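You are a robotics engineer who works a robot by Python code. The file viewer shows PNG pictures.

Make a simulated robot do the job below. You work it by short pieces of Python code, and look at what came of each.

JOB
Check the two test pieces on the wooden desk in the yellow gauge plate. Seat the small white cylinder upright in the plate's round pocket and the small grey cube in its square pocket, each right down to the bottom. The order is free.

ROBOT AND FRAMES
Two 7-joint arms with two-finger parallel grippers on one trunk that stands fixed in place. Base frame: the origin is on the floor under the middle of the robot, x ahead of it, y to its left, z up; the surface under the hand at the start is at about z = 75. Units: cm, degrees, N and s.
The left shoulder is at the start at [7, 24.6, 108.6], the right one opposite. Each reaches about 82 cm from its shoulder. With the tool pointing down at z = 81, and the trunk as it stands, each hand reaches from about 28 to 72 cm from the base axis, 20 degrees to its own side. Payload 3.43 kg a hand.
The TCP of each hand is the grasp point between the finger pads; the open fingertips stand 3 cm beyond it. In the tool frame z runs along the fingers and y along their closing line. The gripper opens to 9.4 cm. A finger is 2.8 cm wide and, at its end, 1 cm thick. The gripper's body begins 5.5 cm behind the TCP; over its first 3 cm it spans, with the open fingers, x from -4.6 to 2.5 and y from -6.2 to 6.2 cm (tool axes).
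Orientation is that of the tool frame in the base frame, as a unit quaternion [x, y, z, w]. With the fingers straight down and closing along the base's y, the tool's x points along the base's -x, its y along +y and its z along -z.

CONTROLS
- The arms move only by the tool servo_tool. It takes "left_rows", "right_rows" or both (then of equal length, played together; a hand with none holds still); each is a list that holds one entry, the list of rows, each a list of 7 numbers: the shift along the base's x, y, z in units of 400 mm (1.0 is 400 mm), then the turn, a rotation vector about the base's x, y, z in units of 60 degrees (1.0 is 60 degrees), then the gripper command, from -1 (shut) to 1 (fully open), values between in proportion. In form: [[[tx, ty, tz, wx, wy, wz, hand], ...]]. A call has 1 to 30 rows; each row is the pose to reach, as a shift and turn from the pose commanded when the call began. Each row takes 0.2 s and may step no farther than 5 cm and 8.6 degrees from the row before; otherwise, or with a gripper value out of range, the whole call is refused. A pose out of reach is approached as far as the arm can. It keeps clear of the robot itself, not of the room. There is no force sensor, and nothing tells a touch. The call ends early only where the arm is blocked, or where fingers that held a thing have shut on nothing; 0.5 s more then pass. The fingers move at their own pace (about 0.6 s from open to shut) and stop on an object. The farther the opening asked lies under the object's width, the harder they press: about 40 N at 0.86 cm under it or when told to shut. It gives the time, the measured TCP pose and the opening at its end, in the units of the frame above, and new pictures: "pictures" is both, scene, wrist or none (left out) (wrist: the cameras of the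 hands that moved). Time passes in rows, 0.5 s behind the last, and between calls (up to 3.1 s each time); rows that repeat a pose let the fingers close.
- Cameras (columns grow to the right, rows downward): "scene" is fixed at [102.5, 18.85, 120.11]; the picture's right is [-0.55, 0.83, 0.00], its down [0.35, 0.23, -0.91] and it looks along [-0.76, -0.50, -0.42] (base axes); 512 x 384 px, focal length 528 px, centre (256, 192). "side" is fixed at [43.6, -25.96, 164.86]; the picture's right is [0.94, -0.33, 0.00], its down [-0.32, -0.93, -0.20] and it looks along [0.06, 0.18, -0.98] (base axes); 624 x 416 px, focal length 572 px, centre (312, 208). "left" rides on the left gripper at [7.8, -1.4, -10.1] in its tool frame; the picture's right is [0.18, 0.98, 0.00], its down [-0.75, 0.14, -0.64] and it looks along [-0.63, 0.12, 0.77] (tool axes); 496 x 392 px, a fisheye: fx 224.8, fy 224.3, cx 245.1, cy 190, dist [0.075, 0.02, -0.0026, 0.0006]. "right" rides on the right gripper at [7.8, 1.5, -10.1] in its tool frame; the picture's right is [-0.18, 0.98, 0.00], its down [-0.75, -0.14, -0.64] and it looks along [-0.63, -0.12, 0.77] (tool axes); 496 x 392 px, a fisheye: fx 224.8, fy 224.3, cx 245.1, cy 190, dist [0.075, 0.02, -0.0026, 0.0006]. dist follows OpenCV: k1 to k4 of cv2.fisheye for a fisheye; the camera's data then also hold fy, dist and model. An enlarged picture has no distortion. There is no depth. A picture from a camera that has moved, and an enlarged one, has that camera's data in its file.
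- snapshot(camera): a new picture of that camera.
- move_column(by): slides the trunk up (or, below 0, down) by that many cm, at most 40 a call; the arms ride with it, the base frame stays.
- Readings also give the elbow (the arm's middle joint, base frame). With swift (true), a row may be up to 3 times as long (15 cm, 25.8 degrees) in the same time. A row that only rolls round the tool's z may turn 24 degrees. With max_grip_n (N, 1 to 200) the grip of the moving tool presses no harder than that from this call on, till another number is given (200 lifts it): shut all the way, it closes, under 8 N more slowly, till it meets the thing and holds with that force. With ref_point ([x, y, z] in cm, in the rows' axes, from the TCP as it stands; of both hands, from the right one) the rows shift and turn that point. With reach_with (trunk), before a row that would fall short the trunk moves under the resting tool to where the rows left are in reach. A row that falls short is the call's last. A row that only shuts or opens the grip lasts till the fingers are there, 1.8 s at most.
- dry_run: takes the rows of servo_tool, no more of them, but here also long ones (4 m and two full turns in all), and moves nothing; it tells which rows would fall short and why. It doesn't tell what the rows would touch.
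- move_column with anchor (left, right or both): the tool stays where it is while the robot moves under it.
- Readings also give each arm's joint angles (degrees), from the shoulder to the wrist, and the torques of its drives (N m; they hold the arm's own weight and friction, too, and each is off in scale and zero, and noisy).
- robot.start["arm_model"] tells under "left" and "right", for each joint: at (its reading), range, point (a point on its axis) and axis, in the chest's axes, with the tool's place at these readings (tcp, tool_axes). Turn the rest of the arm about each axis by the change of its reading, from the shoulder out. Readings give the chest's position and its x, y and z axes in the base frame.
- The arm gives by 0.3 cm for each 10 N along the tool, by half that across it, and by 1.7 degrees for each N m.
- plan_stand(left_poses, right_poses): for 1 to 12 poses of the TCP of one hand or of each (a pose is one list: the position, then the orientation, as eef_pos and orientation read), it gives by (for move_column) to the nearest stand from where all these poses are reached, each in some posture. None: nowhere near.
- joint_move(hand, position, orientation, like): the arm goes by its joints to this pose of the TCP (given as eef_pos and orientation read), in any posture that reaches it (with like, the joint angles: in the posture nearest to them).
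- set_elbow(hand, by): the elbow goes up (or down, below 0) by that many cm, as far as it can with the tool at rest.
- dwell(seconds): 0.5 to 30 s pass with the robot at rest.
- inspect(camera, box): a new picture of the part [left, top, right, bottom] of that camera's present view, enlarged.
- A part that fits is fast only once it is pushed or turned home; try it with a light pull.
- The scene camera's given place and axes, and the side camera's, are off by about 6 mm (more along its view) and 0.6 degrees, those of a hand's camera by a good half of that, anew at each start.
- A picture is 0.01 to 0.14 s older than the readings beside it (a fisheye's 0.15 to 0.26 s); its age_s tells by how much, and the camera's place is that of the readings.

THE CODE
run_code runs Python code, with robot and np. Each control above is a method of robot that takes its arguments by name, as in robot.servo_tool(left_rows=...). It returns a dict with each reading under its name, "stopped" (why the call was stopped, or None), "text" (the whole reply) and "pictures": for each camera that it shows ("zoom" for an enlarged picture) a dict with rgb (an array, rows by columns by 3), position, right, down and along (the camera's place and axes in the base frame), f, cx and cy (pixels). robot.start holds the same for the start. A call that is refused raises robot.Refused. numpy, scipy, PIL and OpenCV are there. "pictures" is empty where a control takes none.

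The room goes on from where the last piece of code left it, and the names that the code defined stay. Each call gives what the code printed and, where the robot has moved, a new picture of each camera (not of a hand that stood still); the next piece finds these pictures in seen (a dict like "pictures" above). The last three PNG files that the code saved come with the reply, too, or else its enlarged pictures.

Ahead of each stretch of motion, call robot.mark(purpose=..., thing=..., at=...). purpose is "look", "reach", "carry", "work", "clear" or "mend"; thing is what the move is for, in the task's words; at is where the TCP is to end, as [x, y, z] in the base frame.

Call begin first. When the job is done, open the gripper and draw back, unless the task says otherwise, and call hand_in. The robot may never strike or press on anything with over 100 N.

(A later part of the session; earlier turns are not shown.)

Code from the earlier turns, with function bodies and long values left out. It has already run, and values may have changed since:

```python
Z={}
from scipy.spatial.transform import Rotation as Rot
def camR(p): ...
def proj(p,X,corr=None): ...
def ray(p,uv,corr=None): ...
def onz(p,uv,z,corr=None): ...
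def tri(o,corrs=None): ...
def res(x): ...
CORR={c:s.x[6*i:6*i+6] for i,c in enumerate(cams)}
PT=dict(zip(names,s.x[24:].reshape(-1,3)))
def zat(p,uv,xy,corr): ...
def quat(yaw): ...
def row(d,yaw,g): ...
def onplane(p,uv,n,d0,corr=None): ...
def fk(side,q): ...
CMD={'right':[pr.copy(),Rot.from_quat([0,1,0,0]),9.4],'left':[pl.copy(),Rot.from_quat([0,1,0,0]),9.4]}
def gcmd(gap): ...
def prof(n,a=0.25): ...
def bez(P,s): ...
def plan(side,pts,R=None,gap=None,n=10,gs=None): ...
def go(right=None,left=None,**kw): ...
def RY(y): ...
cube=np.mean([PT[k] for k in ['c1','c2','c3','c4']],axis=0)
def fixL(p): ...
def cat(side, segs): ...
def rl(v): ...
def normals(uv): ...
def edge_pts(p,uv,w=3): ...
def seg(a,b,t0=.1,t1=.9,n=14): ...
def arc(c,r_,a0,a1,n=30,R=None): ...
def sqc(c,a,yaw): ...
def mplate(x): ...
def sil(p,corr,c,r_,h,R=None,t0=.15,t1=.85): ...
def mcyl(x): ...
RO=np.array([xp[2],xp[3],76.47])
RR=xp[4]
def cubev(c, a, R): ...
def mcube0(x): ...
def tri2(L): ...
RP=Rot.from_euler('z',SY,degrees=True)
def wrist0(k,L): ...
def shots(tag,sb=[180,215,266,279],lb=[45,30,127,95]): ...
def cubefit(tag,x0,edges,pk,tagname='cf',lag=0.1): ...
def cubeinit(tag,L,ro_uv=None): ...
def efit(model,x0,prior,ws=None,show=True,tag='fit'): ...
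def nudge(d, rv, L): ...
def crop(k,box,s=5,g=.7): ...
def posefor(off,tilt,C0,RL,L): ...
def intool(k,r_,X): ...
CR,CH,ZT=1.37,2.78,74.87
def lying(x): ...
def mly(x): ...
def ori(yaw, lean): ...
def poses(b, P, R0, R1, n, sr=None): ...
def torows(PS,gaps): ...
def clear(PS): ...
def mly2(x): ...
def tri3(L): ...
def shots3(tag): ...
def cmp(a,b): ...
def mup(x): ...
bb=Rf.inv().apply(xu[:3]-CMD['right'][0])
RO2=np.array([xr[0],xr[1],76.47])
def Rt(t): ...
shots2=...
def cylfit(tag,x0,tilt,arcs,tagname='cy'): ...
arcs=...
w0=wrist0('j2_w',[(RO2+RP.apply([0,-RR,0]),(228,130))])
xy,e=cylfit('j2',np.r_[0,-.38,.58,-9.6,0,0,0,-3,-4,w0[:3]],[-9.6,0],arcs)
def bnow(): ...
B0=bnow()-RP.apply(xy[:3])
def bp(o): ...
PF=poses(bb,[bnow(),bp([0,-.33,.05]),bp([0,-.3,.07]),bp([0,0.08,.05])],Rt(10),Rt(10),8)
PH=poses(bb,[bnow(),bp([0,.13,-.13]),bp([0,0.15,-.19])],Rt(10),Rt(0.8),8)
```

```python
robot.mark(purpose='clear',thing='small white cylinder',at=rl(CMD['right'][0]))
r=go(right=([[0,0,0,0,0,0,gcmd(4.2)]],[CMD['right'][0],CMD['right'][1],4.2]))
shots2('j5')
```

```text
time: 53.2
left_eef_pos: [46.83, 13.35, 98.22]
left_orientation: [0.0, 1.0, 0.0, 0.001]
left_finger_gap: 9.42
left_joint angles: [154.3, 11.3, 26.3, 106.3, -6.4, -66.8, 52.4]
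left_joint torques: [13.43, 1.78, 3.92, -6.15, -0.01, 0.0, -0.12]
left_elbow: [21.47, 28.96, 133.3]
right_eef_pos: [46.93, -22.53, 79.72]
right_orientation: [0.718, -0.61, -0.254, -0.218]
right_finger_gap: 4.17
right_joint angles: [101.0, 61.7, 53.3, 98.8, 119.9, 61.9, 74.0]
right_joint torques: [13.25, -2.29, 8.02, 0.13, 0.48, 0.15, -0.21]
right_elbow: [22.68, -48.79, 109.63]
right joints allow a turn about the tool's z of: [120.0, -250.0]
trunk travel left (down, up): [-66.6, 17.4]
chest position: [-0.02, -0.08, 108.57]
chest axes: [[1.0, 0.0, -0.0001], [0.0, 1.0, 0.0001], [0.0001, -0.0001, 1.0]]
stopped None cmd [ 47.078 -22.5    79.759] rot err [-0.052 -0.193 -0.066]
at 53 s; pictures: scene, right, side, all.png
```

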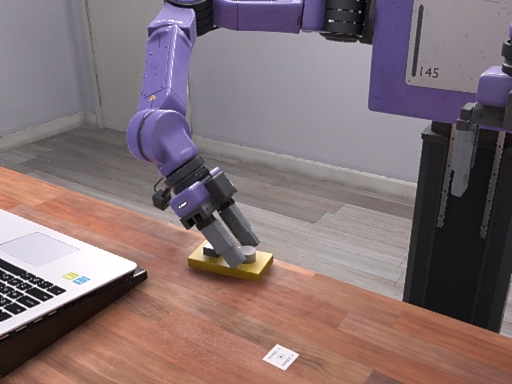

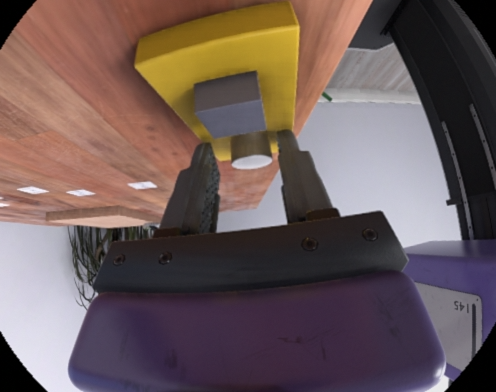

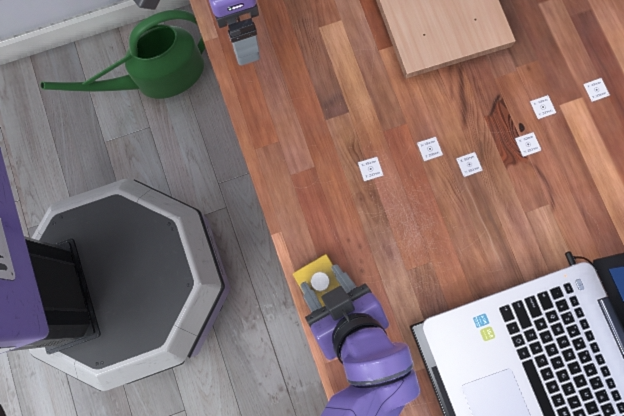

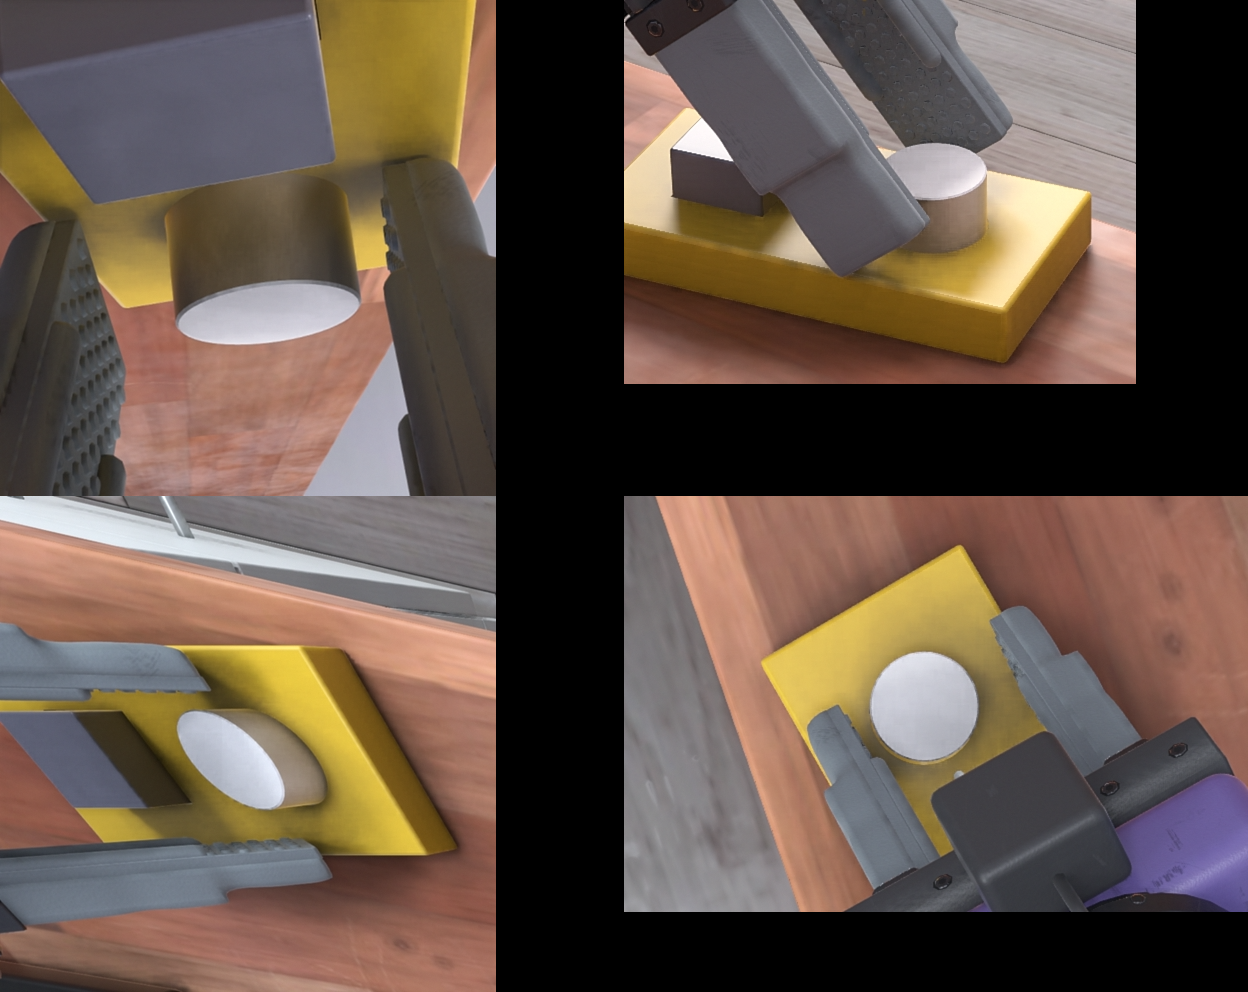

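```python
def seat(tag,x0):
    def model(x):
        P=np.r_[x[:2],76.47]; out=[]
        for v,A in {'s':[('top',100,230),('rim',0,70)],'l':[('top',140,240),('rim',-60,60)],'d':[('top',110,250)],'w':[('top',120,240),('rim',-70,-20)]}.items():
            k=tag+'_'+v; co={'s':CORR['scene'],'l':CORR['left'],'d':CORR['side'],'w':CORR['right']+np.r_[x[5:8],0,0,0]}[v]; off=x[3:5] if v=='l' else 0
            L,a=sil(Z[k],co,P,CR,1)
            for kind,a0,a1 in A:
                X=arc(P+[0,0,x[2]-.015],CR-.015,a+a0,a+a1,20) if kind=='top' else arc(P,RR,a+a0,a+a1,20)
                out.append((k,proj(Z[k],X,co)+off))
        return out
    return efit(model,x0,lambda x:np.r_[(x[3:5]-x0[3:5])/2,x[5:8]/.3],tag='seat')
tp=tri3([('j5_s',CORR['scene'],(311,171)),('j5_d',CORR['side'],(300,210))]); print(tp)
w0=wrist0('j5_w',[(tp,(268,312))])
WS=(5,3,2)
xs,e=seat('j5',np.r_[tp[:2],tp[2]-76.47,-3.9,-4.7,w0[:3]]); print(xs,e,'depth in pocket',CH-xs[2])
# depth of the empty round pocket from the start picture
a=sil(Z['scene_sq'],CORR['scene'],RO,RR,1)[1]
xd,e=efit(lambda x:[('scene_sq',proj(Z['scene_sq'],arc(RO-[0,0,x[0]],RR,a+155,a+205),CORR['scene']))],[1.2],lambda x:np.zeros(0),tag='depth'); print('round pocket depth',xd)
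```

```text
[ 46.491 -20.592  78.044]
j5_s mean 0.26 sd 0.36 | j5_s mean -0.42 sd 0.16 | j5_l mean -0.25 sd 0.07 | j5_l mean -0.21 sd 0.71 | j5_d mean 0.41 sd 0.28 | j5_w mean -0.00 sd 0.20 | j5_w mean -0.18 sd 0.78 | 
[ 46.516 -20.607   1.616  -4.179  -5.381  -0.094  -0.175  -0.105] [0.007 0.005 0.006 0.348 0.404 0.013 0.011 0.046] depth in pocket 1.1643970574616387
scene_sq mean 0.03 sd 0.36 | 
round pocket depth [1.197]
at 53 s; pictures: seat.png, depth.png
```

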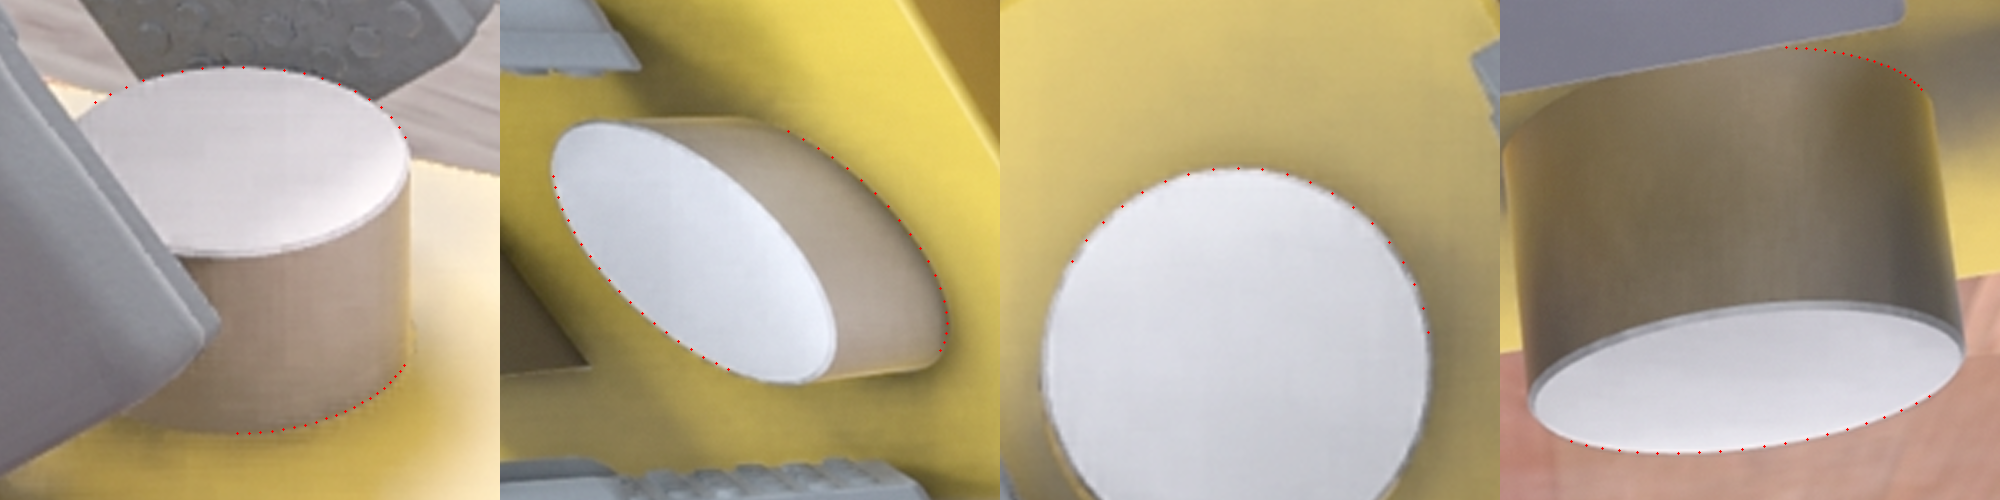

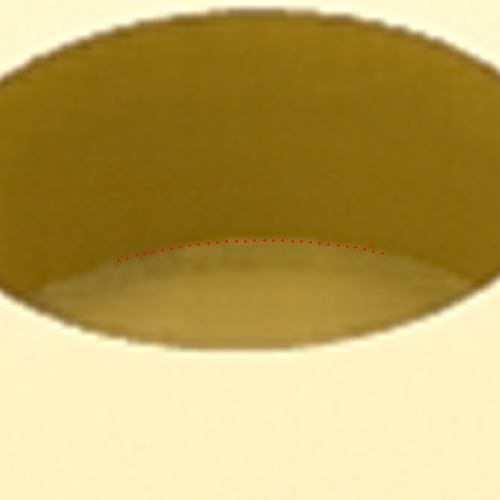

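```python
p0=CMD['right'][0]; tgt=p0+[0,-9,14]
n=11; gs=np.clip((np.arange(n)-3)/6,0,1)
pl_=plan('right',[p0+[0,0,4],p0+[0,0,9],tgt],gap=9.4,n=n,gs=gs)
d=robot.dry_run(right_rows=[pl_[0]]); print(d['text'])
if 'every row' in d['text']:
    robot.mark(purpose='clear',thing='small white cylinder',at=rl(tgt))
    r=go(right=pl_)
    Z['f_s']=robot.inspect(camera='scene',box=[187,224,275,290])['pictures']['zoom']
    Z['f_d']=robot.inspect(camera='side',box=[265,248,400,345])['pictures']['zoom']
    Z['f_l']=robot.inspect(camera='left',box=[0,44,66,100])['pictures']['zoom']
```

```text
every row is in reach
time: 55.8
left_eef_pos: [46.83, 13.34, 98.22]
left_orientation: [0.0, 1.0, 0.0, 0.001]
left_finger_gap: 9.42
left_joint angles: [154.3, 11.3, 26.3, 106.3, -6.4, -66.8, 52.4]
left_joint torques: [13.49, 1.17, 3.87, -6.12, -0.01, 0.02, -0.12]
left_elbow: [21.47, 28.96, 133.3]
right_eef_pos: [47.17, -31.53, 93.8]
right_orientation: [0.718, -0.611, -0.254, -0.219]
right_finger_gap: 9.37
right_joint angles: [121.7, 74.0, 52.9, 97.1, 109.4, 92.3, 66.1]
right_joint torques: [12.67, -5.33, 8.76, -0.33, 0.57, 0.26, -0.24]
right_elbow: [16.75, -51.71, 112.14]
right joints allow a turn about the tool's z of: [110.0, -240.0]
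trunk travel left (down, up): [-66.6, 17.4]
chest position: [-0.01, -0.1, 108.57]
chest axes: [[1.0, 0.0, -0.0001], [0.0, 1.0, 0.0002], [0.0001, -0.0002, 1.0]]
stopped None cmd [ 47.078 -31.5    93.759] rot err [ 0.001 -0.238 -0.177]
at 56 s; pictures: scene, right, side, 207_zoom.png, 208_zoom.png, 209_zoom.png
```

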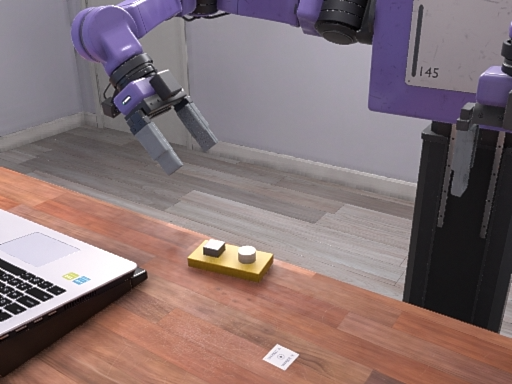

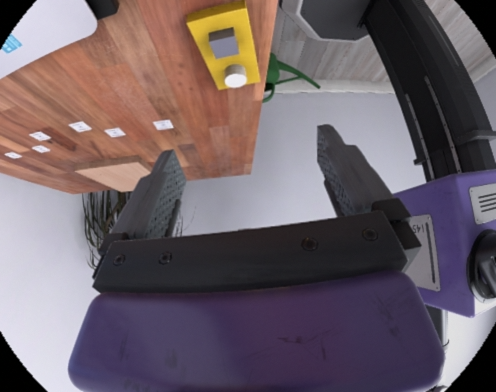

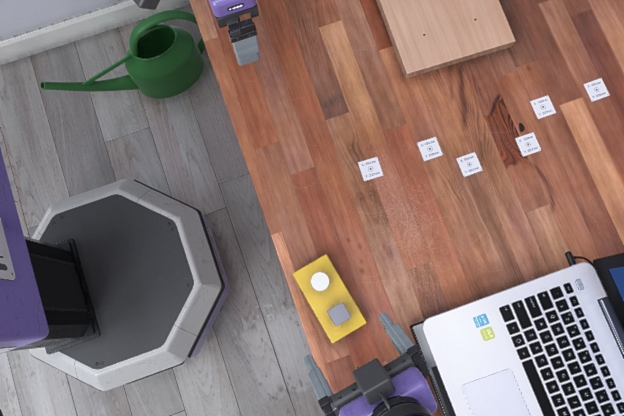

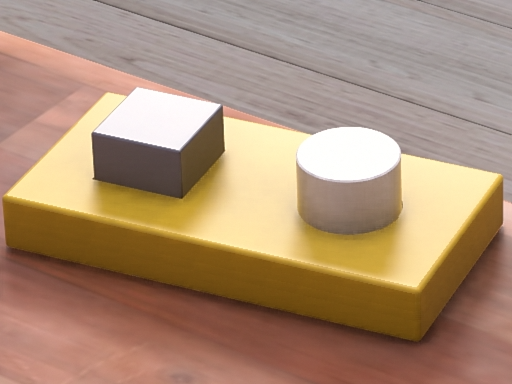

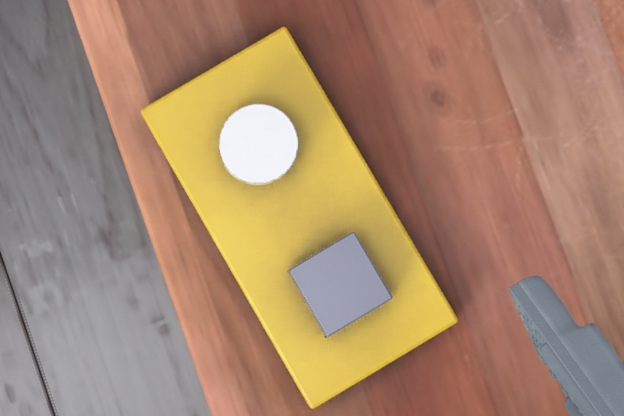

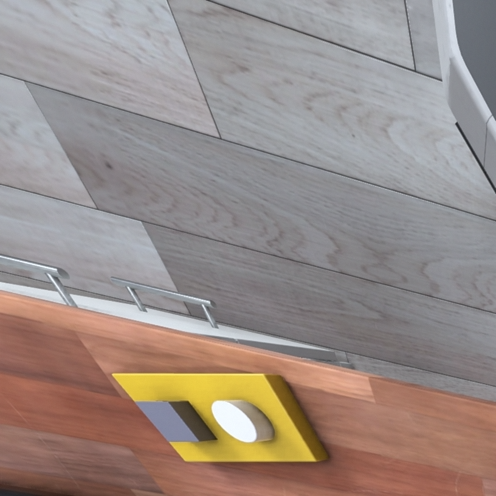

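```python
c=tri3([('f_s',CORR['scene'],(348.5,154)),('f_d',CORR['side'],(258.5,143.5))])
print('cylinder top',c,'raised by',c[2]-PT['cy'][2])
for a,b in [((222,105),(288,271)),((181,151),(354,232)),((92,133),(391,297)),((137,87),(326,337))]:
    X=tri3([('f_s',CORR['scene'],a),('f_d',CORR['side'],b)]); print('cube corner',X,'raised by',X[2]-cube[2])
print('pocket floor above desk',76.47-1.2-ZT)
for n,uv in dict(A=(141,111),B=(285,26),C=(458,321),D=(312,409)).items(): print(n,onz(Z['f_d'],uv,76.46,CORR['side'])-PT[n])
```

```text
cylinder top [ 46.502 -20.625  78.04 ] raised by 0.3938790801340559
cube corner [ 45.993 -25.08   77.866] raised by 0.38036322802884115
cube corner [ 48.567 -24.568  77.911] raised by 0.4259498939563855
cube corner [ 49.034 -27.107  77.884] raised by 0.3986037049115936
cube corner [ 46.459 -27.612  77.87 ] raised by 0.3843484134616375
pocket floor above desk 0.3999999999999915
A [-0.388  0.155  0.005]
B [-0.418  0.292 -0.001]
C [-0.178  0.322  0.013]
D [-0.149  0.201  0.016]
at 56 s; pictures: none, as the robot has not moved
```

Request:
hand_in()

```text
Handed in.
```

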